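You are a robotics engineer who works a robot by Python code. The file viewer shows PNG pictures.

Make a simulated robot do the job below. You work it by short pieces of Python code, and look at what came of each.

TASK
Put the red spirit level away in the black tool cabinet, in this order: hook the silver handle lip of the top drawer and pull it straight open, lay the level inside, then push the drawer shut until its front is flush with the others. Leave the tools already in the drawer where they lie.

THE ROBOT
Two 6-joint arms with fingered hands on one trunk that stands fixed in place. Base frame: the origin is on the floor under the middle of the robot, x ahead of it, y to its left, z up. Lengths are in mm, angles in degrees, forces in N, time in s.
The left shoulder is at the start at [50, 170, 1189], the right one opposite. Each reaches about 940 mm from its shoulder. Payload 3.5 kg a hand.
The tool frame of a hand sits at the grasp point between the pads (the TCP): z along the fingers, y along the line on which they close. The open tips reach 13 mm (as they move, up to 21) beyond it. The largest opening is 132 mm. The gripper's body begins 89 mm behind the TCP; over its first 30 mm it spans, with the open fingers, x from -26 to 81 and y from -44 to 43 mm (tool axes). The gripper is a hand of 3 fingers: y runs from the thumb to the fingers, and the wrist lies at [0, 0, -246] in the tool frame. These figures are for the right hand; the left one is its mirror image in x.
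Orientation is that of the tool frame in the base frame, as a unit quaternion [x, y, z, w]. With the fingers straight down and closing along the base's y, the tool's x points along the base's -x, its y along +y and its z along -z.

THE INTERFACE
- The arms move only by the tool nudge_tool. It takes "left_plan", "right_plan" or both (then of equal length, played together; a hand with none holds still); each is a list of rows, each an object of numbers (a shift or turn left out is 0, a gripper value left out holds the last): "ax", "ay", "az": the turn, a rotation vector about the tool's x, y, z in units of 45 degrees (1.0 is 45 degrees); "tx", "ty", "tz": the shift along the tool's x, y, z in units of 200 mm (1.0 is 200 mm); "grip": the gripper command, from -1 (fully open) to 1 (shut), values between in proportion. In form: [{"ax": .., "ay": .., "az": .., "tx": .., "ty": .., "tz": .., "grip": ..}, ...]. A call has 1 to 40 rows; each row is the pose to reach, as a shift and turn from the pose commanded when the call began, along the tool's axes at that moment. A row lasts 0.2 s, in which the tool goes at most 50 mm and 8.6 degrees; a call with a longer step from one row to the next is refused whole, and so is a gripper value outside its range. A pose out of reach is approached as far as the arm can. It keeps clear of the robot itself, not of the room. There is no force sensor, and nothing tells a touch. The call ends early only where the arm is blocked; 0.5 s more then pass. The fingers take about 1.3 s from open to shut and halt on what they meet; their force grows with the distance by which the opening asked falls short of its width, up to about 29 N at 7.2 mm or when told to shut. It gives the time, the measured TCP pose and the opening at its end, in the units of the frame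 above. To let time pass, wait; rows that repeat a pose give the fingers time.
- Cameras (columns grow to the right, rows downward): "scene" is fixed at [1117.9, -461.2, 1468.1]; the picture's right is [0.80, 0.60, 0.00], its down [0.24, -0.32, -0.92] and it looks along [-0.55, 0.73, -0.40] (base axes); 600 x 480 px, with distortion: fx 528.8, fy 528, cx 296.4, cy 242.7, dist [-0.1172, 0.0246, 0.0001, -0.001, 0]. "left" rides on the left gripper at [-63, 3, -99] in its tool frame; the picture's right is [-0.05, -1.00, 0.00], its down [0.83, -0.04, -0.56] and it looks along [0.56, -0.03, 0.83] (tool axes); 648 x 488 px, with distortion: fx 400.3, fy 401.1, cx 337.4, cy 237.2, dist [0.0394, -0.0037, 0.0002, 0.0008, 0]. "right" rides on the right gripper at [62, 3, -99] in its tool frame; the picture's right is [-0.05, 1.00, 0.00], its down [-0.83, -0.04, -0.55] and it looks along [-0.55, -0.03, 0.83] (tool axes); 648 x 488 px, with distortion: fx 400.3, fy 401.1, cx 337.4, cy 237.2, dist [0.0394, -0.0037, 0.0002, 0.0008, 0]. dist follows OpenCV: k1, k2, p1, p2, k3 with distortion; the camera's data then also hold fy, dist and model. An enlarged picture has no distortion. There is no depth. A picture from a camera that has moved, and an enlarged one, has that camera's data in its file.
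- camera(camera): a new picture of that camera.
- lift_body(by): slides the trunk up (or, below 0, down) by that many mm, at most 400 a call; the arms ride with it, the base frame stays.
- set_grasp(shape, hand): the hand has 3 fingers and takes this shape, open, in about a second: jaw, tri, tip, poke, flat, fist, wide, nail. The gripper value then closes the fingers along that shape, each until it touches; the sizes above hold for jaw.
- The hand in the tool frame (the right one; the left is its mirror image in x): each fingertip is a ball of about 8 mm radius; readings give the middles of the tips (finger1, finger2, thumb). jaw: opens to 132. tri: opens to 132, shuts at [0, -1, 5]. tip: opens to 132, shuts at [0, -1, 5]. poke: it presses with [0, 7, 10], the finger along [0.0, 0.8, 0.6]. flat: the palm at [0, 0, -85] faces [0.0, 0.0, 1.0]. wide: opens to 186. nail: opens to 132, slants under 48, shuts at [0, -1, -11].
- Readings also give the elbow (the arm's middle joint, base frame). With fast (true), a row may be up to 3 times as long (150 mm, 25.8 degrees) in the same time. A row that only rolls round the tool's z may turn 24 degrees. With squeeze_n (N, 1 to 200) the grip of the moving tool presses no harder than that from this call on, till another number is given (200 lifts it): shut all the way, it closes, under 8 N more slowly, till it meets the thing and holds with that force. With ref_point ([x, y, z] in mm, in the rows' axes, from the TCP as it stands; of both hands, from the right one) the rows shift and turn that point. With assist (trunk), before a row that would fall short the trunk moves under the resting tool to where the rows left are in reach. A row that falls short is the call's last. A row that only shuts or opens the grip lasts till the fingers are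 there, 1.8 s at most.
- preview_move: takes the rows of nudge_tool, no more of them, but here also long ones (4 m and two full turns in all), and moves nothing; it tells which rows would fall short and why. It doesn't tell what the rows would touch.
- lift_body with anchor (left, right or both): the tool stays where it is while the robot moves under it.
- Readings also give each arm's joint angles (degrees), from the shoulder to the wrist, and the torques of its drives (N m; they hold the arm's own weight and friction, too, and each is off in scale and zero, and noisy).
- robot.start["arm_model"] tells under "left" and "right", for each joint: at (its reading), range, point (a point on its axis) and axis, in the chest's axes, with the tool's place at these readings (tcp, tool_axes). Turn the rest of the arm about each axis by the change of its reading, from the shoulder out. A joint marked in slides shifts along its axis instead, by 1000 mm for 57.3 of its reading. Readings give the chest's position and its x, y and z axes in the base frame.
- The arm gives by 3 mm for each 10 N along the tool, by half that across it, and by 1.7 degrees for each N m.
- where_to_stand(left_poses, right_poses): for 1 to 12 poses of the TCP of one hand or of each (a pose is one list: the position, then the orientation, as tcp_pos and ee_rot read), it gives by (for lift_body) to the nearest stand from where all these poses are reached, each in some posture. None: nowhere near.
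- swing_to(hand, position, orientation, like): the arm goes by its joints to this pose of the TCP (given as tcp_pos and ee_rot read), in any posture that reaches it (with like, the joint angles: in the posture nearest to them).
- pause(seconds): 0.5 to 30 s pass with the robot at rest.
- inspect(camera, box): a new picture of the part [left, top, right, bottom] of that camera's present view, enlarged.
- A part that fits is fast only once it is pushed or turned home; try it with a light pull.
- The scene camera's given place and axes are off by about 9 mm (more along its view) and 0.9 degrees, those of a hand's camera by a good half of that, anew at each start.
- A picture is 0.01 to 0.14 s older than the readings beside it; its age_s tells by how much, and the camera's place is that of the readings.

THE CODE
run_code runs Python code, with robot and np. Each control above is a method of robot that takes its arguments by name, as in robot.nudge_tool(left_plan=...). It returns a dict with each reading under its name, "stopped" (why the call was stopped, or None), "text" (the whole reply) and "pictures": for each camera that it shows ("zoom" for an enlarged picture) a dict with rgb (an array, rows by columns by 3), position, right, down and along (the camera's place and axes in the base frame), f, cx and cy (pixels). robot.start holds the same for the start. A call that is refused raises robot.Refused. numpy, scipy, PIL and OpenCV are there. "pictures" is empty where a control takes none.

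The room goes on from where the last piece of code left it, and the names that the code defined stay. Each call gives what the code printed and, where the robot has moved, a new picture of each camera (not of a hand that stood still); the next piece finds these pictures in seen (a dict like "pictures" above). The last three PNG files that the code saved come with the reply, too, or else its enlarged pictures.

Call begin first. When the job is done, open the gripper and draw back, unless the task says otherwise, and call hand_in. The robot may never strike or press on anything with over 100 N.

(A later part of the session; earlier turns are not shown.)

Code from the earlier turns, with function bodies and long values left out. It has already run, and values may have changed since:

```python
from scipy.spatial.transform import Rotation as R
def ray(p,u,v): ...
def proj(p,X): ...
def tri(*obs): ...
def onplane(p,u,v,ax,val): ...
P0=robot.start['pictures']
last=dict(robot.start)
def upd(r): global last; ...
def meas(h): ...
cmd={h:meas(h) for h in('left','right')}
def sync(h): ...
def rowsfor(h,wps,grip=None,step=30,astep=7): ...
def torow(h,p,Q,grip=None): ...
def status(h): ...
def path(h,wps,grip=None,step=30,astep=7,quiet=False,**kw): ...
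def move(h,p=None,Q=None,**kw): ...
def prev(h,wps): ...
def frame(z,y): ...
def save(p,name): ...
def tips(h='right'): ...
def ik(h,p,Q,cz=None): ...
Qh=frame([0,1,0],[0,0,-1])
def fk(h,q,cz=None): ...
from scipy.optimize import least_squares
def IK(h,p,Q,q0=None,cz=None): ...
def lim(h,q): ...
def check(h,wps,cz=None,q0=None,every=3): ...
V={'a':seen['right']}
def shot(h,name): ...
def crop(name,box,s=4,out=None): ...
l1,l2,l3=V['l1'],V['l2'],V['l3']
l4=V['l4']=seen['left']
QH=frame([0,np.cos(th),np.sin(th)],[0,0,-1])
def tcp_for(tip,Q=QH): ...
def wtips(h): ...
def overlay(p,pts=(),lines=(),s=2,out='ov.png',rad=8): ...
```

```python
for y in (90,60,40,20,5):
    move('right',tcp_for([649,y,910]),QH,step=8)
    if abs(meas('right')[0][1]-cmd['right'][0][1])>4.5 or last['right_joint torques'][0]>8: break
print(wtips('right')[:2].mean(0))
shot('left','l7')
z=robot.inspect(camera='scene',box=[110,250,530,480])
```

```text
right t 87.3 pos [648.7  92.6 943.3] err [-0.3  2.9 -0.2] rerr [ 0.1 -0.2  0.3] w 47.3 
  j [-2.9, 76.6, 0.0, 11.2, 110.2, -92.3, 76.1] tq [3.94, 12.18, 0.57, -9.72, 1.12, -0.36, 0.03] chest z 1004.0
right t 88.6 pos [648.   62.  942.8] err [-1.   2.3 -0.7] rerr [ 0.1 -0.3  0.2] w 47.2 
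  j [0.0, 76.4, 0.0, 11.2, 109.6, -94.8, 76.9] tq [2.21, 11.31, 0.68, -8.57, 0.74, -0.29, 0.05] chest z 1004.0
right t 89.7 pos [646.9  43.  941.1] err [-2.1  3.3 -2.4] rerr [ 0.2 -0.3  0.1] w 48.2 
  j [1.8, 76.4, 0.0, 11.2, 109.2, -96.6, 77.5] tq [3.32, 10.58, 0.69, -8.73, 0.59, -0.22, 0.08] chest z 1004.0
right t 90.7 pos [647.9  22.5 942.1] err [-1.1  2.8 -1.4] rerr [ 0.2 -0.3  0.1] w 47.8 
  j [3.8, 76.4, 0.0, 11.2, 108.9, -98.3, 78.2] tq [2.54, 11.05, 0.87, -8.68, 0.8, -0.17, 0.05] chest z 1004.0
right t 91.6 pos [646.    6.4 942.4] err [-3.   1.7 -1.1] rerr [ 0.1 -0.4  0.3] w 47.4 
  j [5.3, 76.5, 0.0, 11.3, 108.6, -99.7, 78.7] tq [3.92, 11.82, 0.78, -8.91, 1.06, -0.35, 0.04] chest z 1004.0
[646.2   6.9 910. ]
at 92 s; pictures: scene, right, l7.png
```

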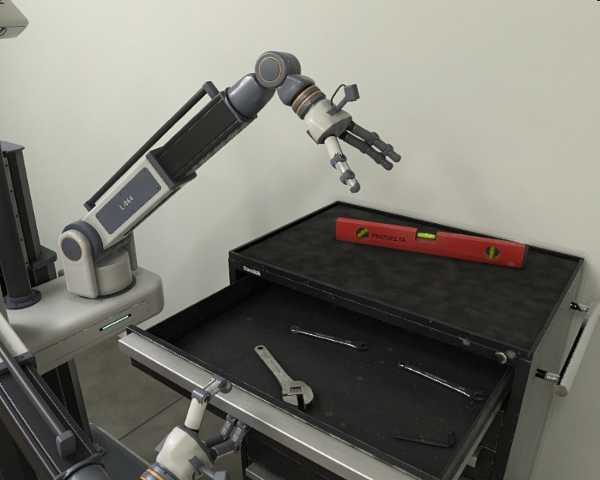

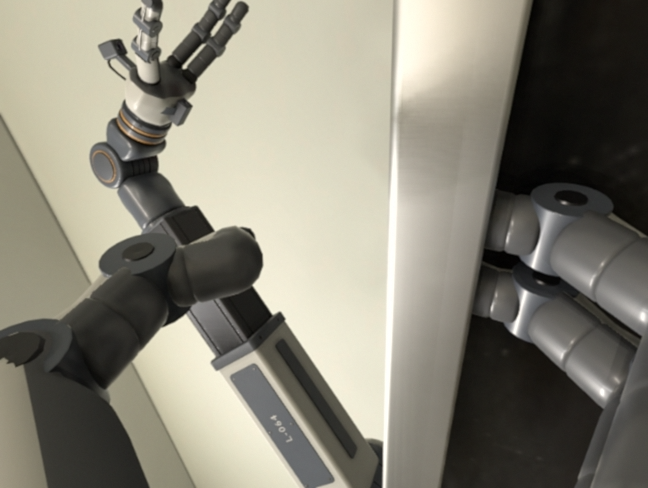

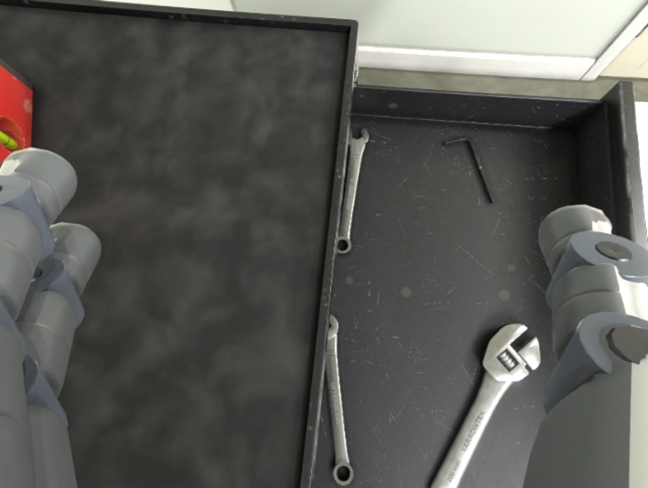

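```python
path('right',[(tcp_for([649,11,909]),QH),(tcp_for([649,11,882]),QH)],step=5)
print(wtips('right'))
move('right',tcp_for([640,-70,880]),QH,step=15)
QD=frame([0.6,0,-0.8],[0,1,0])
print(IK('left',np.array([670,200,1170]),QD))
move('left',[670,200,1170],QD);robot.pause(seconds=0.5);shot('left','m1')
move('left',[570,240,1150],QD);robot.pause(seconds=0.5);shot('left','m2')
move('left',[740,180,1130],QD);robot.pause(seconds=0.5);shot('left','m3')
```

```text
right t 93.6 pos [649.   10.8 914.1] err [ 0.   0.1 -1.4] rerr [-0.  -0.3  0. ] w 47.3 
  j [4.9, 74.1, 0.0, 11.7, 108.0, -100.0, 76.2] tq [0.02, 10.78, 0.79, -9.82, 0.77, -0.18, -0.04] chest z 1002.6
[[660.9  10.7 882.1]
 [637.1  10.7 880.8]
 [648.9 -10.9 940.2]]
right t 96.0 pos [638.2 -70.1 910.6] err [-1.8  0.2 -2.9] rerr [-0.  -0.3  0. ] w 47.3 
  j [12.6, 73.9, 0.0, 11.9, 106.3, -107.2, 78.2] tq [-0.81, 11.52, 0.58, -9.62, 0.87, -0.08, 0.02] chest z 1002.6
[  3.7 127.5   0.   10.1   2.3 -90.7  87.1]
left t 98.1 pos [ 669.5  201.3 1171.6] err [-0.5  1.3  1.6] rerr [-0.1 -0.3  0.3] w 132.2 
  j [3.7, 127.7, 0.0, 10.0, 2.2, -90.5, 87.4] tq [0.86, 10.93, 0.24, 14.6, 0.08, 0.63, -0.06] chest z 1002.6
left t 99.9 pos [ 570.4  241.2 1148.3] err [ 0.4  1.2 -1.7] rerr [-0.1  0.   0.2] w 132.2 
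  j [10.9, 132.4, 0.0, 5.2, 6.5, -95.9, 82.1] tq [0.13, 8.34, 0.26, 15.42, -0.09, 0.59, 0.01] chest z 1002.6
left t 102.3 pos [ 740.1  180.9 1129.5] err [ 0.1  0.9 -0.5] rerr [0.1 0.4 0.3] w 132.2 
  j [1.1, 121.0, 0.0, 12.2, 0.5, -84.3, 89.3] tq [0.77, 12.48, 0.23, 12.48, 0.02, 0.78, -0.08] chest z 1002.6
at 103 s; pictures: scene, right, left, m1.png, m2.png, m3.png
```

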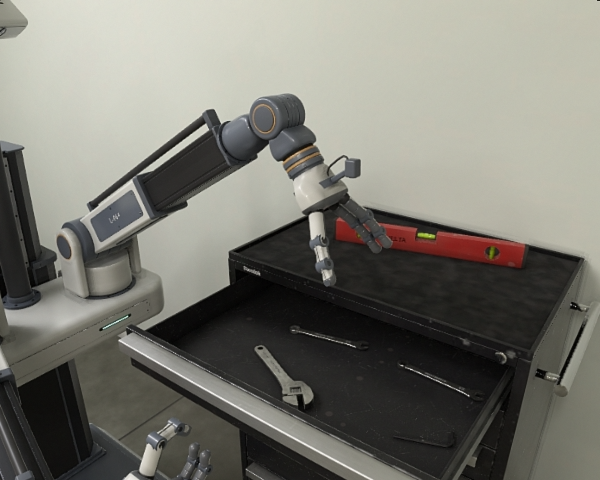

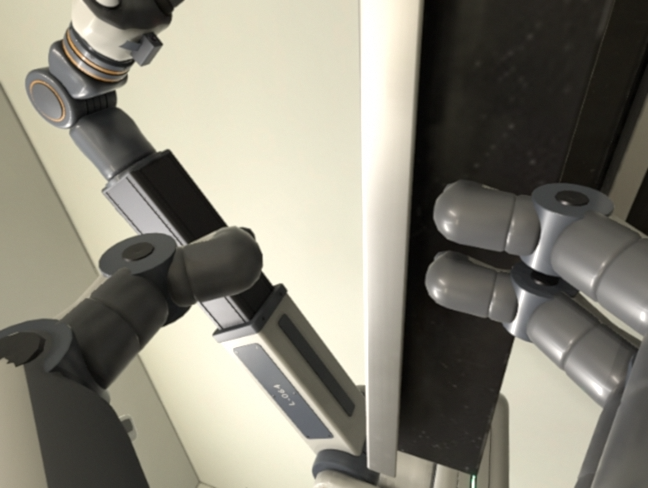

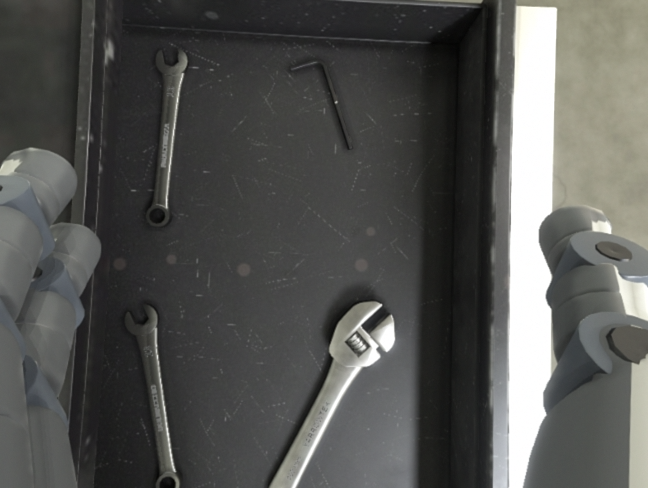

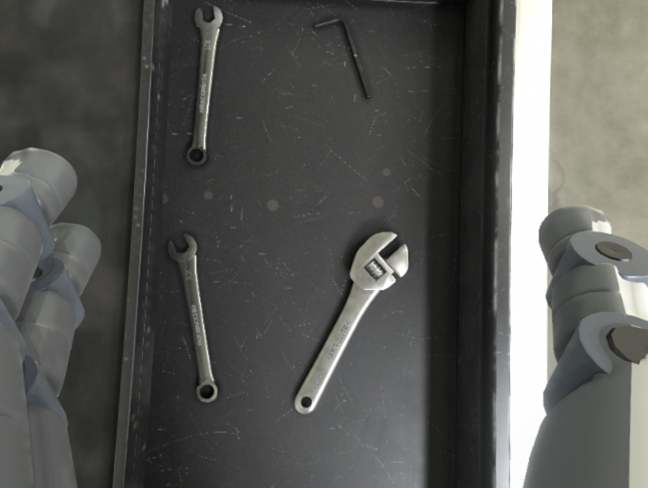

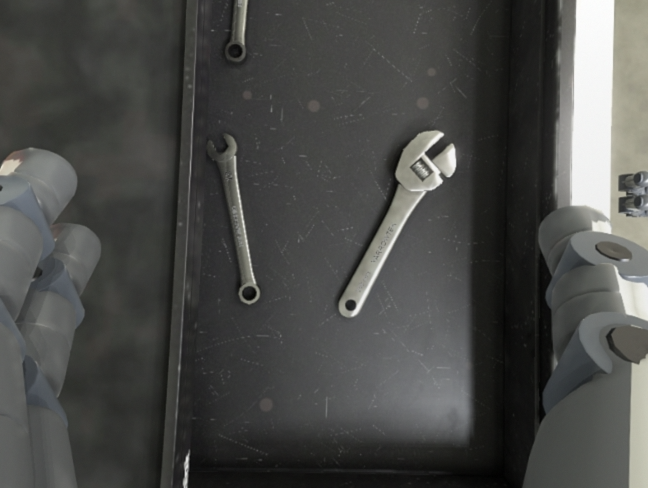

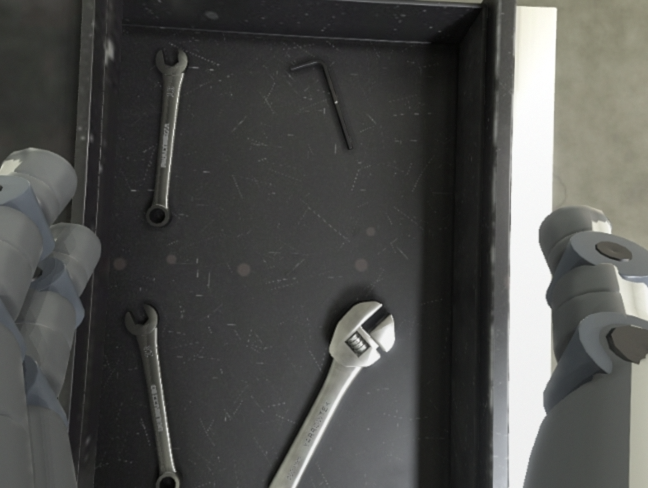

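```python
m1,m2,m3=V['m1'],V['m2'],V['m3']
print('spot1',tri((m1,273,205),(m2,314,106),(m3,244,270)))
print('spot2',tri((m1,378,202),(m2,423,103),(m3,361.5,265)))
print('spot3',tri((m1,208.5,195.5),(m2,247.5,95),(m3,171.5,259.5)))
print('ringA',tri((m1,197,156),(m2,235,51),(m3,158,216)))
print('ringB',tri((m1,206.5,392),(m2,249,294)))
print('wrench hole',tri((m1,306,402),(m2,350.5,305)))
zf=tri((m1,273,205),(m2,314,106),(m3,244,270))[0][2]
for n,p,u,v in (('wrench end',m1,294,403),('ringB edge',m1,217,392),('jawB',m1,198,245),('jawA',m1,223,17),('hex',m1,314,26),('hex',m3,289,69),('floor R back',m3,122,28),('floor R front',m3,457,43),('floor L back',m2,192,470),('floor L front',m2,503,475)):
    print(n,onplane(p,u,v,2,zf+2))
print('cab edge',onplane(m1,150,150,2,965),onplane(m1,125,480,2,965))
print('handle',onplane(m3,556,8,2,924),onplane(m3,516,7,2,924))
```

```text
spot1 (array([717.2, 262.2, 857. ]), [1.3, 2.7, 2.8])
spot2 (array([726.7, 148.9, 857.3]), [0.9, 2.6, 2.5])
spot3 (array([724.1, 331. , 857.4]), [1.0, 2.6, 2.6])
ringA (array([764.4, 343.5, 865.2]), [0.9, 3.2, 2.9])
ringB (array([521.2, 319.8, 857.2]), [1.1, 1.1])
wrench hole (array([514.3, 216.8, 856.6]), [1.2, 1.2])
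wrench end [513.2 227.9 859. ]
ringB edge [521.8 307.5 859. ]
jawB [671.7 337.7 859. ]
jawA [919.8 326.2 859. ]
hex [917.  227.3 859. ]
hex [913.9 226.5 859. ]
floor R back [942.4 387.8 859. ]
floor R front [949.5  61.6 859. ]
floor L back [352.2 364.4 859. ]
floor L front [357.2  61.1 859. ]
cab edge [742.9 347.1 965. ] [490.7 345.2 965. ]
handle [946.1   1.1 924. ] [945.4  34.3 924. ]
at 103 s; pictures: none, as the robot has not moved
```

```python
l5,l7=V['l5'],V['l7'];P0l=P0['left']
tracks={
'nnb':[(l1,331,139.5),(l2,281,297),(l3,139.5,228.5)],
'nnf':[(l1,360,141),(l2,307,298.5),(l3,167,231)],
'nfb':[(l1,337,75),(l2,287,241),(l3,145,167)],
'nff':[(l1,366,78),(l2,312,243),(l3,171,170)],
'enb':[(l1,309,390),(l3,117,477),(P0l,179,69)],
'enf':[(l1,337,392),(l3,143,479),(P0l,214,61)],
'enfb':[(l3,174,447),(P0l,234,46)],
'vial':[(l1,349,112),(l2,299,269.5),(l3,163,200)],
's1':[(m1,273,205),(m2,314,106),(m3,244,270),(l7,406.5,293)],
's2':[(m1,378,202),(m2,423,103),(m3,361.5,265),(l7,504.5,295)],
's3':[(m1,208.5,195.5),(m2,247.5,95),(m3,171.5,259.5),(l7,349,281)],
's4':[(m1,386.5,172.5),(m2,431.5,72.5),(m3,371,231.5),(l7,511,268.5)],
'rA':[(m1,197,156),(m2,235,51),(m3,158,216),(l7,344,245.5)],
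'rB':[(m1,206.5,392),(m2,249,294),(l7,343,473)],
'wh':[(m1,306,402),(m2,350.5,305)],
'hR':[(l3,627,37),(l4,383,87)],
}
known=[(l5,412,345,[659.1,251.4,887.9]),(l5,410,367.5,[635.2,252,887.5])]
def corr(p,x):
    B=np.stack([p['right'],p['down'],p['along']],1);B2=B@R.from_rotvec(np.radians(x[3:6])).as_matrix()
    return dict(p,position=p['position']+B@x[:3],right=B2[:,0],down=B2[:,1],along=B2[:,2])
names=list(tracks);X0=np.concatenate([tri(*tracks[n])[0] for n in names])
def res(x):
    o=[x[:3]/3,x[3:6]/0.5]
    for i,n in enumerate(names):
        for p,u,v in tracks[n]: o.append((proj(corr(p,x),x[6+3*i:9+3*i])[0]-[u,v])/0.8)
    for p,u,v,X in known:o.append((proj(corr(p,x),X)[0]-[u,v])/2)
    return np.concatenate(o)
s=least_squares(res,np.r_[np.zeros(6),X0]);XL=s.x[:6]
print(np.round(XL,2).tolist(),np.sqrt(np.mean(res(np.r_[np.zeros(6),X0])**2)),np.sqrt(np.mean(s.fun**2)))
for i,n in enumerate(names):print(n,s.x[6+3*i:9+3*i])
print([onplane(corr(l4,XL),u,v,2,924) for u,v in((383,87),(369,250),(352,486))])
```

```text
[0.17, -1.68, 3.83, -0.35, 0.83, 0.78] 1.6682618130662494 0.9679232724628571
nnb [ 638.1  635.1 1011. ]
nnf [ 644.   613.8 1011.2]
nfb [ 684.6  646.3 1012. ]
nff [ 689.5  625.5 1012.6]
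enb [ 451.2  587.  1009.8]
enf [ 456.8  567.  1009.9]
enfb [456.5 565.7 961.6]
vial [ 664.3  629.8 1001.7]
s1 [717.4 255.2 852.5]
s2 [725.4 141.8 853.5]
s3 [725.4 324.  851.5]
s4 [758.4 133.3 852.3]
rA [765.4 334.9 861.7]
rB [523.  313.9 856.4]
wh [513.9 212.1 853.5]
hR [943.6 303.3 923.1]
[array([942.5, 303.5, 924. ]), array([747.4, 305.2, 924. ]), array([532.2, 305. , 924. ])]
at 103 s; pictures: none, as the robot has not moved
```

```python
def cl(p): return corr(p,XL)
move('right',[570,-120,860],Qh)
r=upd(robot.lift_body(by=170,anchor='right'));sync('left');sync('right');status('left');status('right')
# level frame
cA=np.array([454.0,577.0]);cN=np.array([664.0,630.2])
ang=np.radians(14.5)
ex=np.array([np.cos(ang),np.sin(ang),0]);ey=np.array([-np.sin(ang),np.cos(ang),0]);ez=np.array([0,0,1.])
C=np.array([664.0,630.2,0])
def QLv(t,ex=ex,ey=ey): return frame(np.sin(np.radians(t))*ex-np.cos(np.radians(t))*ez,ey)
pg=C-60*ex+ez*1110
check('left',[([600,450,1200],QLv(25)),(pg,QLv(14))])
path('left',[([600,450,1200],QLv(25)),(pg,QLv(14))],grip=-0.1)
robot.pause(seconds=0.5);shot('left','g1')
```

```text
right t 104.1 pos [ 570.9 -120.4  859.3] err [ 0.9 -0.4 -0.7] rerr [0.3 0.  0. ] w 47.3 
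  j [20.7, 75.6, 0.0, 8.8, 84.8, -110.1, 74.7] tq [-1.35, 10.4, 0.89, -8.83, 0.78, -0.24, 0.07] chest z 1002.6
left t 107.3 pos [ 740.9  181.4 1299.3] err [0. 0. 0.] rerr [0. 0. 0.] w 132.2 
  j [1.1, 121.2, 0.0, 12.2, 0.6, -84.4, 89.2] tq [0.47, 12.69, 0.42, 12.57, -0.03, 0.67, -0.07] chest z 1169.3
right t 107.3 pos [ 571.2 -120.2  858.9] err [0. 0. 0.] rerr [0. 0. 0.] w 47.3 
  j [20.7, 60.9, 0.0, 12.4, 79.5, -108.0, 58.9] tq [-0.22, 10.87, 0.65, -16.93, 0.78, -0.39, 0.0] chest z 1169.3
0 [ 723.3  215.  1286.9] [  4.4 120.8   0.   11.5   1.5 -85.6  88.1] []
3 [ 670.5  315.7 1249.7] [ 14.8 119.6   0.    9.7   4.1 -89.   83.8] []
6 [ 617.6  416.4 1212.4] [ 25.9 117.1   0.    8.9   6.  -91.3  78.4] []
9 [ 602.4  516.1 1164. ] [ 34.7 111.4   0.   11.    7.  -92.   71.2] []
12 [ 605.9  615.2 1110. ] [ 40.8 105.1   0.   15.    6.2 -92.6  64.6] []
left t 111.8 pos [ 606.   613.5 1111.8] err [ 0.1 -1.7  1.8] rerr [ 0.1  0.  -0.4] w 72.2 
  j [40.8, 105.4, 0.0, 14.9, 6.3, -92.8, 64.2] tq [0.31, 14.72, 0.24, 6.27, 0.05, 0.31, 0.03] chest z 1169.9
at 112 s; pictures: scene, right, left, g1.png
```

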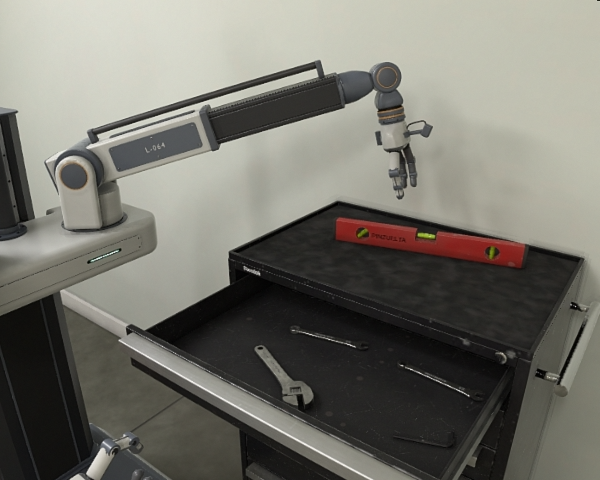

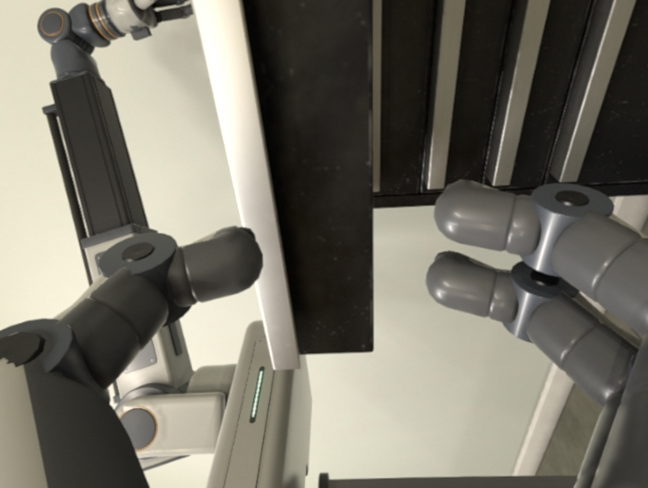

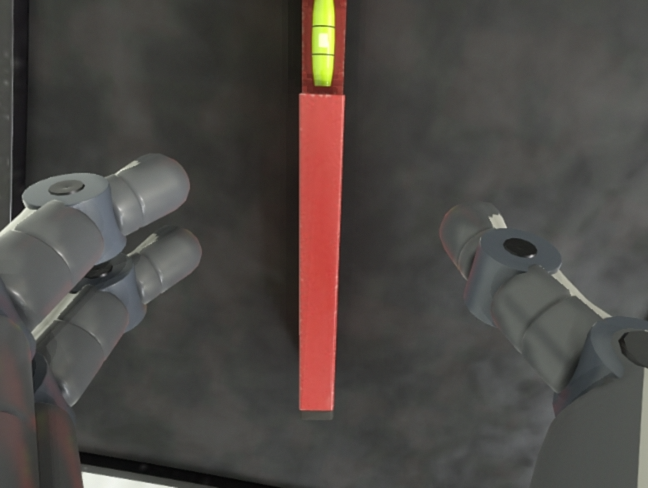

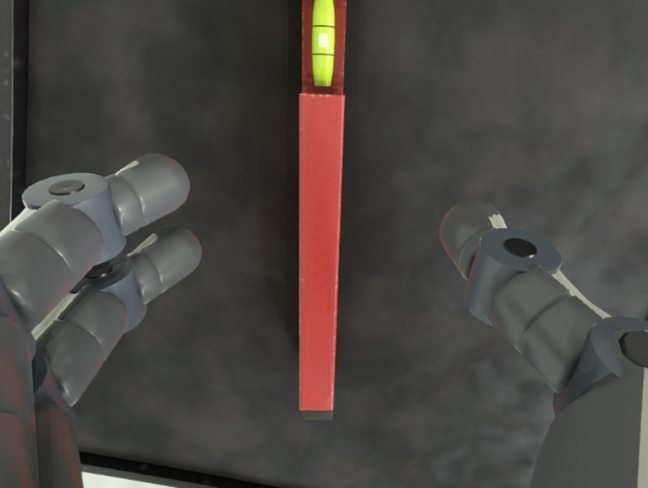

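```python
g1=V['g1']
tracks['nnb'].append((g1,299.5,93.5));tracks['nnf'].append((g1,344.5,95))
tracks['enb'].append((g1,299,409.5));tracks['enf'].append((g1,333,410.5))
tracks['vial'].append((g1,323,40))
X0=np.concatenate([tri(*tracks[n])[0] for n in names])
s=least_squares(res,np.r_[np.zeros(6),X0]);XL=s.x[:6]
print(np.round(XL,2).tolist(),np.sqrt(np.mean(s.fun**2)))
PT={n:s.x[6+3*i:9+3*i] for i,n in enumerate(names)}
for n in names:print(n,PT[n])
zt=PT['nnf'][2]
print(onplane(cl(l2),306,9,2,zt),onplane(cl(l2),333,10,2,zt))
zs=robot.inspect(camera='scene',box=[390,205,470,269])['pictures']['zoom'];V['zs']=zs
tips('left')
overlay(cl(g1),wtips('left'),out='ov1.png')
save(zs,'zs.png')
```

```text
[1.5, -2.41, 3.16, -0.55, 0.58, 0.69] 0.9669042810404831
nnb [ 637.6  634.8 1012.4]
nnf [ 643.3  613.7 1012.3]
nfb [ 684.1  646.3 1012.9]
nff [ 689.   625.4 1013.4]
enb [ 451.7  586.4 1012.7]
enf [ 457.8  566.  1014. ]
enfb [457.1 564.9 965.5]
vial [ 663.8  630.2 1002. ]
s1 [716.5 255.8 852.8]
s2 [724.8 142.2 853. ]
s3 [724.4 324.7 852.2]
s4 [757.9 133.7 851.5]
rA [764.5 335.6 862.1]
rB [522.3 314.  859.1]
wh [513.3 212.5 855.5]
hR [942.8 304.3 922.8]
[ 870.5  694.3 1012.3] [ 876.6  672.7 1012.3]
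111.8 jaw [[-12.0, 44.1, 5.7], [11.9, 44.1, 4.9], [-0.2, -44.7, 3.9]] 72.2
at 112 s; pictures: ov1.png, zs.png
```

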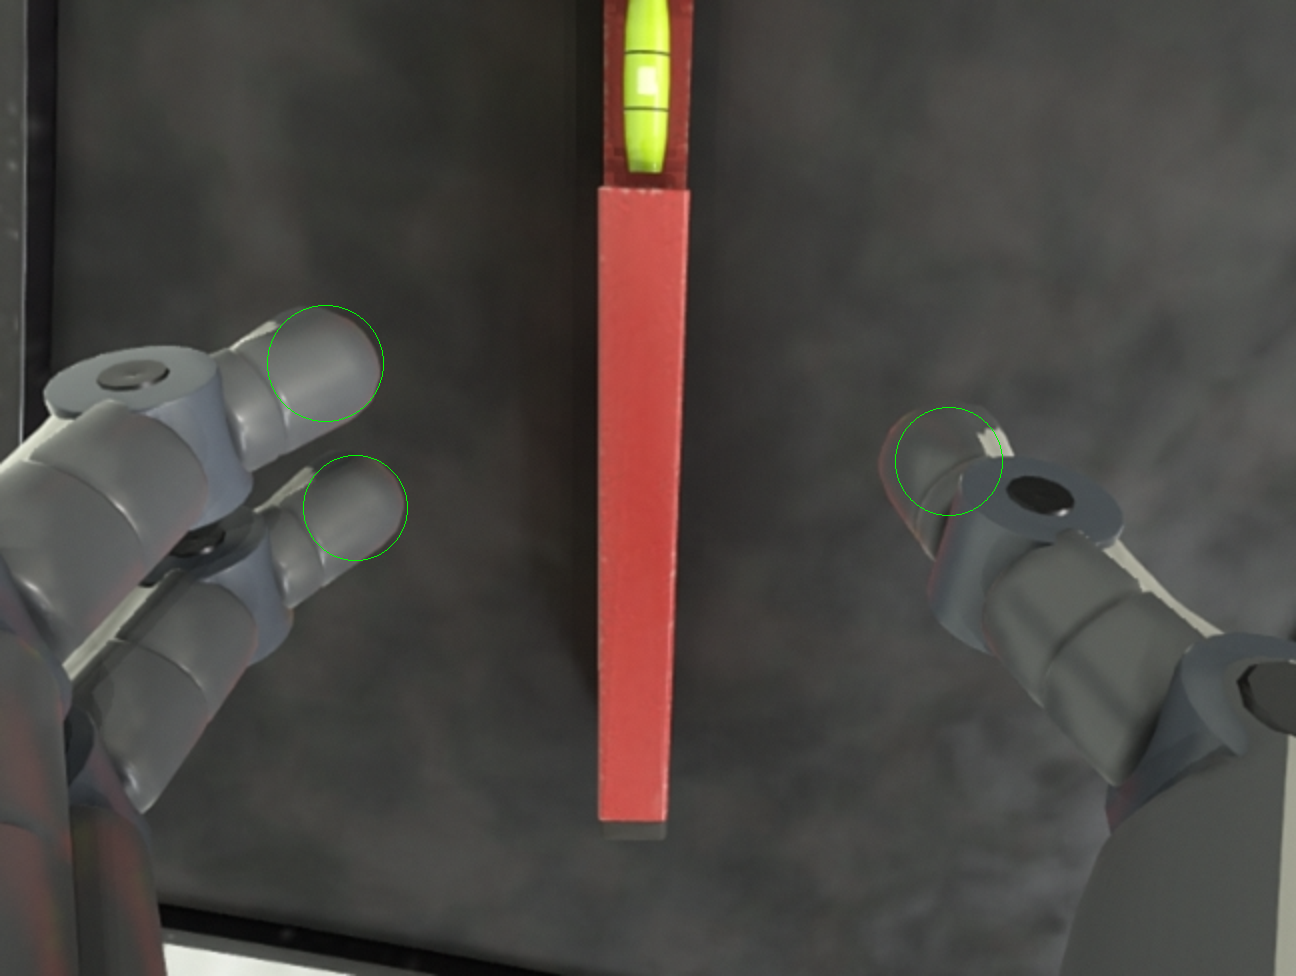

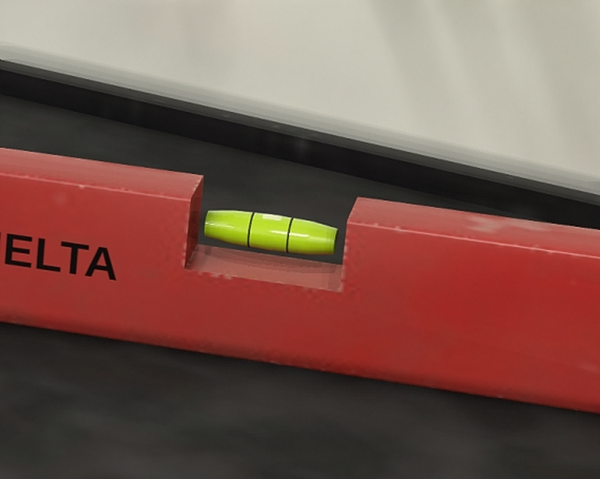

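```python
def onpl(p,u,v,P,n):
    o,d=ray(p,u,v);return o+d*((P-o)@n)/(d@n)
A=onpl(zs,190,198,PT['nnf'],ey);B=onpl(zs,184,351,PT['nnf'],ey);N=onpl(zs,187,267,PT['nnf'],ey)
print(A,B,N,'height',A[2]-B[2])
pp=dict(g1,position=np.array([-63,3,-99.]),right=np.array([-0.0536,-0.9985,0.001]),down=np.array([0.8303,-0.0439,-0.5555]),along=np.array([0.5547,-0.0307,0.8315]))
for nm,u,v,x in (('fDIP',66,187,-21),('tDIP',520,247,-10),('tPIP',640,346,-11)):
    print(nm,onplane(cl(pp),u,v,0,x))
cA=(PT['enb']+PT['enf'])/2;cN=(PT['nnb']+PT['nnf']+PT['nfb']+PT['nff'])/4;cB=np.array([873.5,683.5,0])
print(cA,cN,np.degrees(np.arctan2(*(cN-cA)[1::-1])),np.degrees(np.arctan2(*(cB-cA)[1::-1])))
```

```text
[ 656.4  617.1 1001. ] [659.2 617.8 947.9] [657.5 617.4 977.3] height 53.08306316753817
fDIP [-21.   55.5 -17.4]
tDIP [-10.  -45.5 -18.2]
tPIP [-11.  -53.8 -48.2]
[ 454.7  576.2 1013.3] [ 663.5  630.1 1012.7] 14.462706515274029 14.36960379202967
at 112 s; pictures: none, as the robot has not moved
```

```python
ang=np.radians(14.4)
ex=np.array([np.cos(ang),np.sin(ang),0]);ey=np.array([-np.sin(ang),np.cos(ang),0])
C=np.array([663.6,630.0,0]);ZM=959.5
Qg=QLv(14,ex,ey)
def g_for(w): return 1-2*w/132.
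pg=C-55*ex+ez*(ZM+41)
move('left',pg+ez*45,Qg,grip=g_for(50),step=20)
move('left',pg,Qg,step=10)
upd(robot.pause(seconds=0.5));status('left')
W=wtips('left');print([(round((w-C)@ex,1),round((w-C)@ey,1),round(w[2]-ZM,1)) for w in W])
z=robot.inspect(camera='scene',box=[350,170,470,266])
```

```text
left t 113.7 pos [ 612.9  614.7 1043.9] err [ 2.6 -1.6 -1.6] rerr [ 0.1  0.  -0.3] w 48.6 
  j [40.4, 99.7, 0.0, 14.4, 6.2, -87.1, 63.9] tq [0.65, 14.63, 0.52, 3.58, 0.1, 0.27, -0.02] chest z 1169.9
left t 115.1 pos [613.1 615.8 999.7] err [ 2.8 -0.5 -0.8] rerr [ 0.1  0.  -0.3] w 49.0 
  j [40.5, 95.9, 0.0, 14.1, 6.2, -83.2, 63.4] tq [0.61, 14.51, 0.53, 2.33, 0.08, 0.33, -0.04] chest z 1169.9
left t 115.6 pos [613.1 615.8 999.9] err [ 2.8 -0.5 -0.6] rerr [ 0.1  0.  -0.3] w 49.0 
  j [40.5, 95.9, 0.0, 14.1, 6.2, -83.2, 63.4] tq [0.75, 14.78, 0.2, 2.45, 0.1, 0.23, -0.01] chest z 1169.9
[(np.float64(-39.6), np.float64(32.4), np.float64(38.7)), (np.float64(-62.3), np.float64(31.7), np.float64(33.0)), (np.float64(-51.5), np.float64(-35.8), np.float64(36.5))]
at 116 s; pictures: scene, left, 141_zoom.png
```

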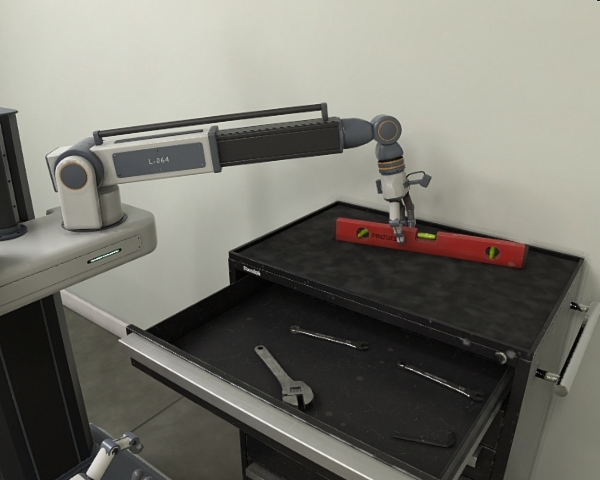

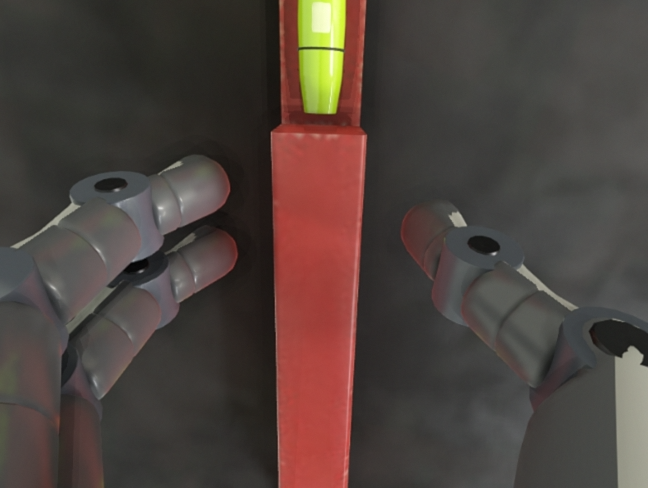

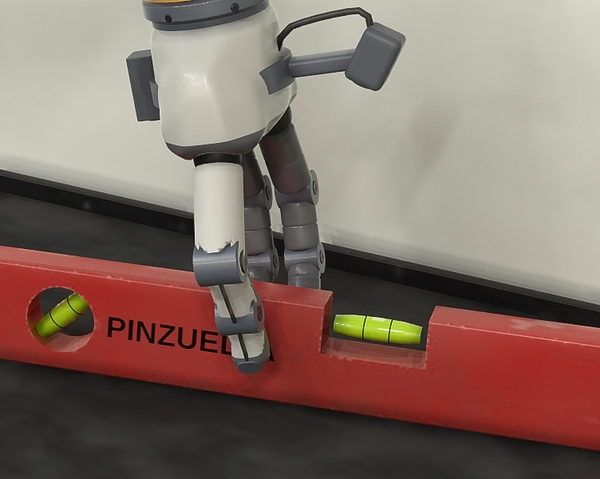

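```python
r=upd(robot.nudge_tool(left_plan=[{'grip':1}]*2,squeeze_n=12));tips('left');status('left')
piv=C-11.5*ey+ez*ZM
p0,Q0=cmd['left']
def tilt(phi):
    Rr=R.from_rotvec(ex*np.radians(phi));return piv+Rr.apply(p0-piv),Rr*Q0
check('left',[tilt(a) for a in (20,40)])
path('left',[tilt(a) for a in np.arange(2.5,40.1,2.5)])
upd(robot.pause(seconds=0.5));tips('left')
def rel():
    W=wtips('left');print('tips (along,s,h)',np.array([((w-C)@ex,-(w-piv)@ey,w[2]-ZM) for w in W]).round(1).tolist())
rel()
z=robot.inspect(camera='scene',box=[320,150,540,326])
```

```text
117.3 jaw [[-11.7, 17.0, 4.8], [12.9, 16.5, 5.2], [0.6, -18.5, 4.0]] 18.4
left t 117.3 pos [613.3 615.7 999.4] err [ 3.  -0.6 -1.1] rerr [ 0.1  0.  -0.3] w 18.4 
  j [40.5, 95.8, 0.0, 14.1, 6.2, -83.2, 63.5] tq [0.94, 15.12, 0.16, 2.6, -0.06, 0.46, -0.02] chest z 1169.8
0 [ 611.5  611.6 1001. ] [ 38.   95.9   0.   13.3  -0.4 -80.5  65.6] []
3 [ 615.2  597.4 1000.7] [ 30.   94.    0.   11.3 -21.7 -73.3  73.6] []
5 [617.6 588.2 998.3] [ 24.9  91.    0.   10.5 -37.2 -70.2  80.8] []
left t 121.5 pos [621.3 589.2 997.9] err [ 3.7  1.  -0.4] rerr [-0.4 -0.2 -0.3] w 18.4 
  j [25.0, 91.2, 0.0, 10.6, -36.6, -70.0, 80.3] tq [0.8, 15.17, 0.45, 0.96, -1.06, 0.78, -0.06] chest z 1169.8
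122.0 jaw [[-11.7, 17.0, 4.8], [12.9, 16.5, 5.2], [0.6, -18.5, 4.0]] 18.4
tips (along,s,h) [[-38.5, 3.3, 47.7], [-62.3, -0.5, 42.5], [-50.8, 29.2, 23.4]]
at 122 s; pictures: scene, left, 146_zoom.png
```

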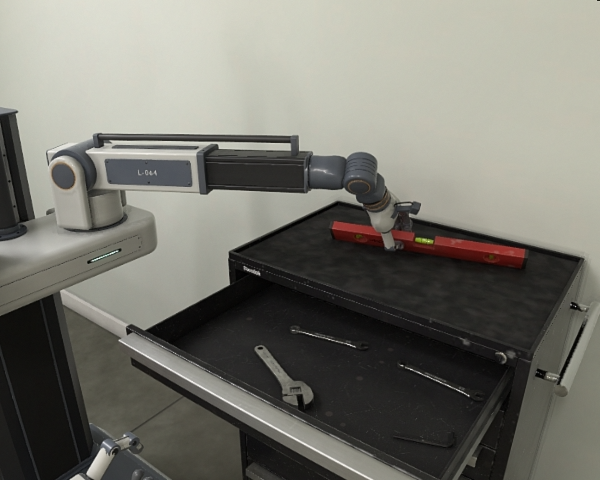

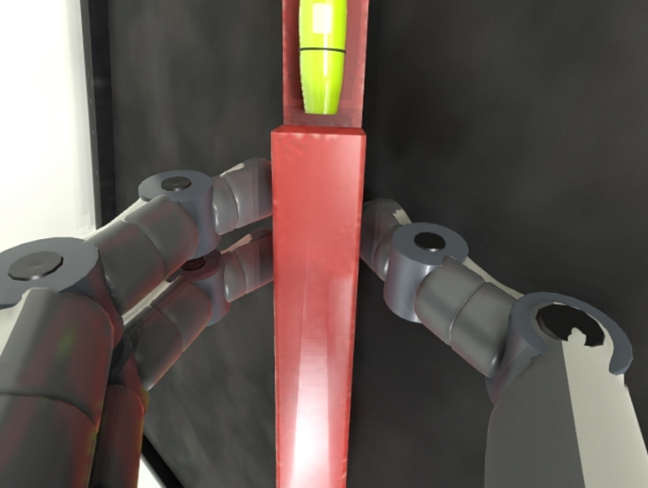

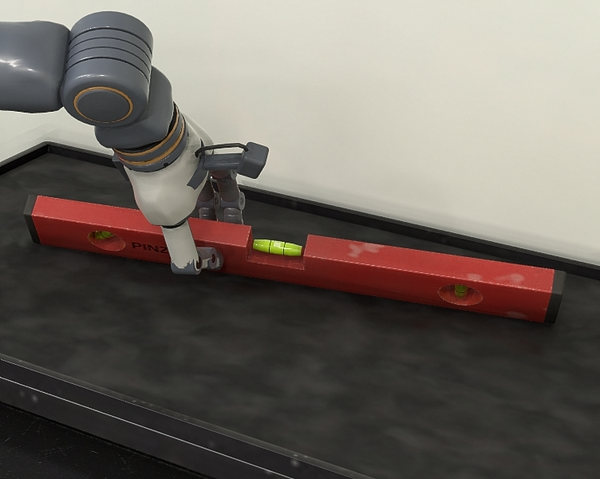

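```python
r=upd(robot.nudge_tool(left_plan=[{'grip':g_for(w)} for w in (25,29,33,37,41,46)]));tips('left');rel();status('left')
z=robot.inspect(camera='scene',box=[320,150,540,326])
```

```text
124.4 jaw [[-11.5, 29.3, 4.5], [11.9, 30.3, 3.9], [1.1, -35.6, 4.3]] 48.9
tips (along,s,h) [[-38.3, -6.1, 55.8], [-61.1, -10.4, 52.6], [-51.0, 41.8, 12.1]]
left t 124.4 pos [621.6 589.5 997.8] err [ 4.   1.3 -0.5] rerr [-0.2 -0.1 -0.5] w 48.9 
  j [25.1, 91.2, 0.0, 10.6, -36.7, -69.9, 80.2] tq [0.48, 14.17, 0.63, 0.33, -0.84, 0.42, 0.01] chest z 1169.8
at 124 s; pictures: scene, left, 149_zoom.png
```

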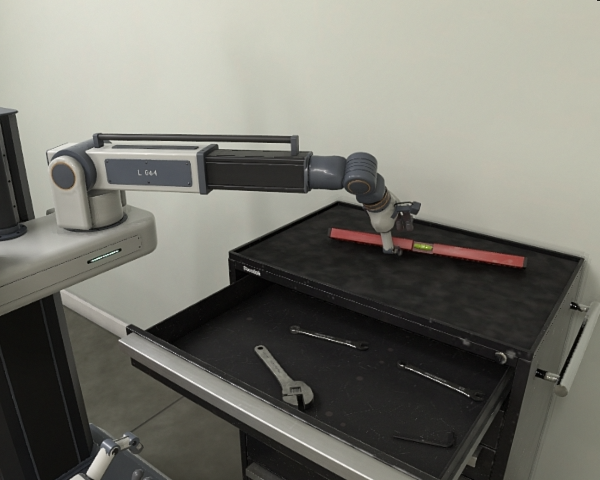

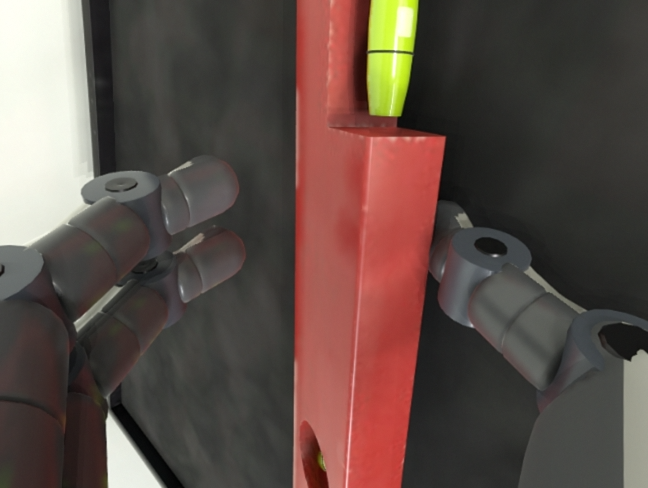

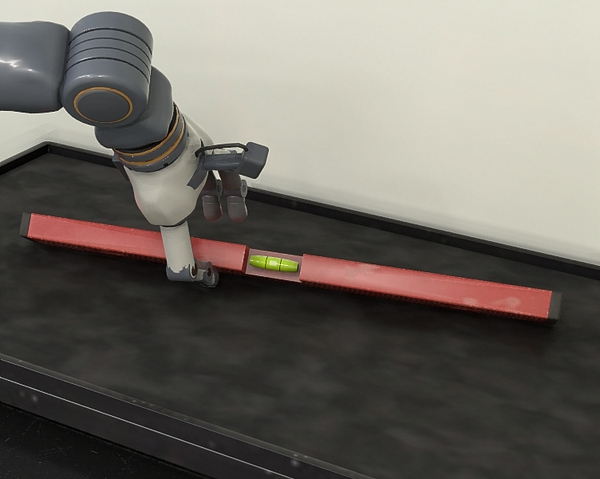

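```python
p1,Q1=cmd['left']
path('left',[(p1-6*ey-1.5*ez,Q1),(p1-28*ey-1.5*ez,Q1)],step=1.5)
upd(robot.pause(seconds=0.5));tips('left');rel()
z=robot.inspect(camera='scene',box=[320,150,540,326])
```

```text
left t 128.6 pos [626.9 561.1 996.2] err [ 2.4  0.  -0.6] rerr [-0.4 -0.1 -0.4] w 44.1 
  j [22.4, 91.0, 0.0, 10.3, -37.5, -71.4, 82.6] tq [0.39, 13.03, 0.5, 0.31, -0.62, 0.27, 0.02] chest z 1169.9
129.1 jaw [[-11.5, 29.3, 4.5], [11.8, 30.8, 5.1], [-0.2, -31.9, 4.8]] 44.1
tips (along,s,h) [[-40.2, 22.6, 54.1], [-62.6, 17.4, 50.2], [-51.4, 67.8, 12.7]]
at 129 s; pictures: scene, left, 153_zoom.png
```

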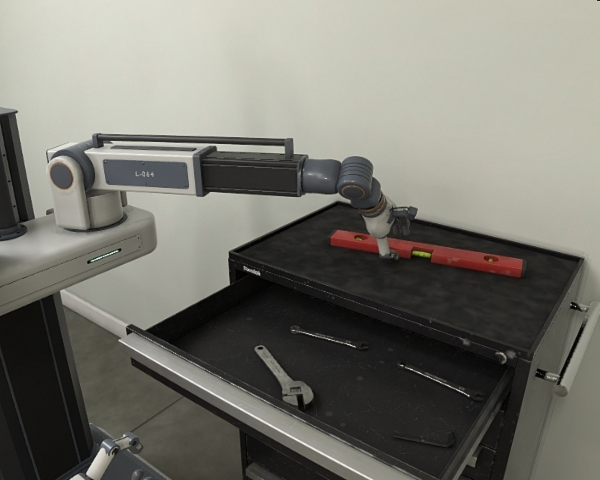

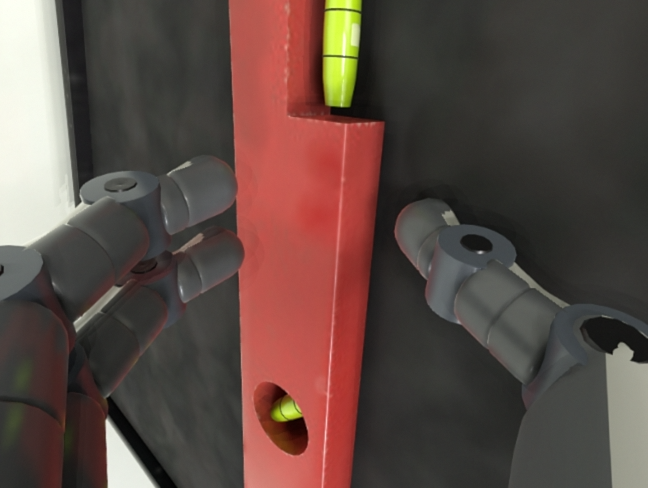

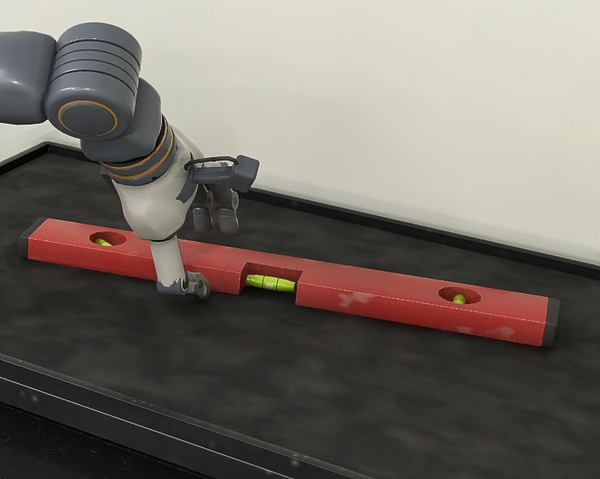

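```python
V['f0']=seen['left']
p1,Q1=cmd['left']
move('left',p1-5*ey+60*ez,Q1,step=12)
Cf=piv-26.5*ey;Cf[2]=0
Qg=QLv(9,ex,ey)
check('left',[(Cf-36*ex+ez*1080,Qg),(Cf-36*ex+ez*975,Qg)])
move('left',Cf-36*ex+ez*1080,Qg,grip=g_for(78))
robot.pause(seconds=0.5);shot('left','f1')
```

```text
left t 130.8 pos [ 628.1  555.5 1055.4] err [ 2.3 -0.7 -1.4] rerr [-0.4 -0.1 -0.4] w 44.1 
  j [21.9, 96.7, 0.0, 10.5, -36.6, -76.3, 79.4] tq [0.21, 13.01, 0.24, 2.61, -0.65, 0.34, 0.05] chest z 1169.8
0 [ 627.8  560.9 1060.7] [ 24.1  98.4   0.   11.2 -29.8 -78.9  76.8] []
3 [ 634.   574.9 1072.3] [ 31.5 101.9   0.   14.   -9.3 -87.7  70.5] []
5 [ 638.2  584.2 1080. ] [ 36.3 102.5   0.   16.    3.4 -94.2  68.6] [3]
6 [ 638.2  584.2 1045. ] [ 36.3  99.7   0.   15.6   3.3 -91.4  68.5] []
8 [638.2 584.2 975. ] [ 36.3  93.9   0.   15.2   3.4 -85.6  68.1] []
left t 133.0 pos [ 638.2  583.7 1081. ] err [ 0.  -0.5  1. ] rerr [ 0.9 -0.1 -0.5] w 77.9 
  j [36.0, 102.8, 0.0, 15.9, 2.8, -93.8, 68.2] tq [-0.04, 14.68, 0.53, 5.28, -0.01, 0.3, 0.03] chest z 1169.9
at 134 s; pictures: scene, left, f1.png
```

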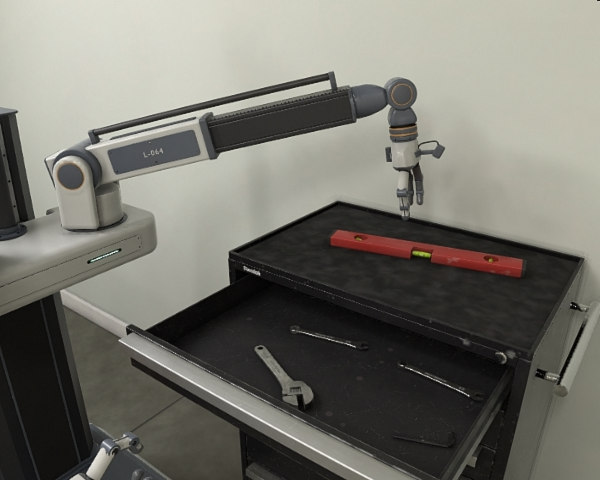

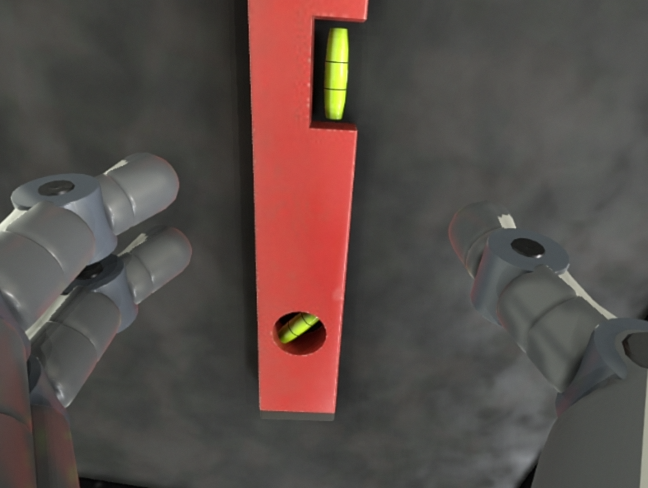

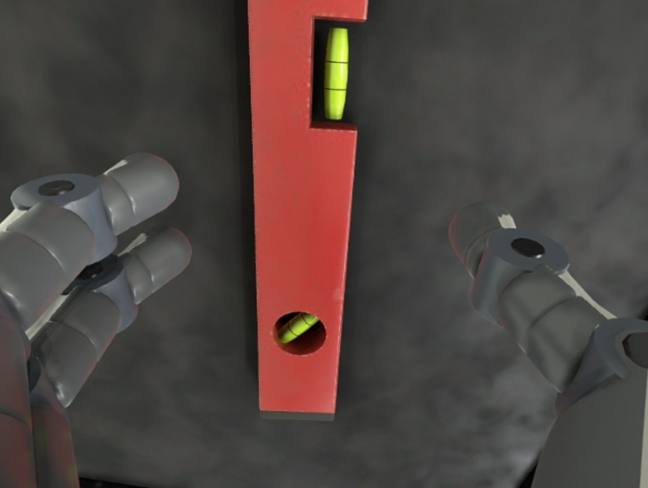

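```python
f1=cl(V['f1']);f0=cl(V['f0'])
print(tri((f0,345,124),(f1,357.5,129.5)),tri((f0,288,115),(f1,309.5,127.5)),tri((f0,384,122),(f1,356,124)))
zt=ZM+21.8
pts={n:onplane(f1,u,v,2,zt) for n,u,v in (('b1',248,5),('b2',259.5,410.5),('t1',367,17),('t2',357.5,129.5),('t3',335,413))}
for n,p in pts.items():print(n,p,round((p-Cf)@ex,1),round((p-Cf)@ey,1))
```

```text
(array([651.9, 573.2, 984.6]), [0.5, 0.5]) (array([646.6, 596. , 984.3]), [0.0, 0.0]) (array([651.6, 572.7, 964. ]), [0.1, 0.1])
b1 [688.5 634.9 981.3] 25.3 36.6
b2 [450.4 580.1 981.3] -219.0 42.7
t1 [699.1 583.7 981.3] 22.9 -15.7
t2 [651.8 572.9 981.3] -25.6 -14.4
t3 [462.3 529.  981.3] -220.1 -9.8
at 134 s; pictures: none, as the robot has not moved
```

```python
zt=984
pts={n:onplane(f1,u,v,2,zt) for n,u,v in (('b1',248,5),('b2',259.5,410.5),('t1',367,17),('t2',357.5,129.5),('t3',335,413))}
d1=pts['b1']-pts['b2'];d2=pts['t1']-pts['t3'];a2=(np.arctan2(d1[1],d1[0])+np.arctan2(d2[1],d2[0]))/2
ex=np.array([np.cos(a2),np.sin(a2),0]);ey=np.array([-np.sin(a2),np.cos(a2),0])
wd=(pts['b1']-pts['t1'])@ey
Cf=(pts['t1']+pts['t2'])/2+ey*wd/2;Cf[2]=0
print(np.degrees(a2),wd,Cf,(pts['t1']-pts['t2'])@ex,(pts['t3']-Cf)@ex)
Qg=QLv(11,ex,ey)
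pg=Cf-35*ex+ez*979
check('left',[(pg+ez*40,Qg),(pg,Qg)])
move('left',pg+ez*40,Qg,step=15)
move('left',pg+ez*2,Qg,step=8)
upd(robot.pause(seconds=0.5));status('left')
def rel2():
    W=wtips('left');print('tips (along,across,z)',np.array([((w-Cf)@ex,(w-Cf)@ey,w[2]) for w in W]).round(1).tolist())
rel2()
z=robot.inspect(camera='scene',box=[365,200,455,272])
```

```text
12.992041489749385 51.5793992639614 [669.8 603.6   0. ] 47.81615698231732 -215.87251181785194
0 [ 636.9  590.  1049.5] [ 36.9 100.    0.   15.6   3.9 -90.9  67.2] []
2 [635.7 595.8 979. ] [ 37.5  94.2   0.   15.    4.6 -84.2  65.4] []
left t 134.9 pos [ 639.4  596.8 1016.3] err [ 3.7  1.  -2.7] rerr [ 1.   0.  -0.2] w 77.9 
  j [37.2, 97.5, 0.0, 15.2, 3.7, -86.8, 65.6] tq [0.17, 14.47, 0.39, 2.67, 0.03, 0.28, 0.01] chest z 1169.9
left t 136.3 pos [638.  597.2 979.2] err [ 2.3  1.4 -1.8] rerr [ 1.   0.  -0.2] w 77.9 
  j [37.2, 94.3, 0.0, 15.0, 3.7, -83.7, 65.4] tq [0.78, 14.3, 0.26, 1.65, 0.04, 0.29, -0.1] chest z 1169.9
left t 136.8 pos [637.9 597.2 979.2] err [ 2.2  1.4 -1.8] rerr [ 1.   0.  -0.2] w 77.9 
  j [37.2, 94.3, 0.0, 15.0, 3.7, -83.7, 65.4] tq [0.17, 15.24, -0.03, 1.58, 0.03, 0.19, -0.02] chest z 1169.9
tips (along,across,z) [[-19.8, 48.1, 977.0], [-43.3, 48.2, 973.0], [-31.8, -46.9, 973.5]]
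at 137 s; pictures: scene, left, 163_zoom.png
```

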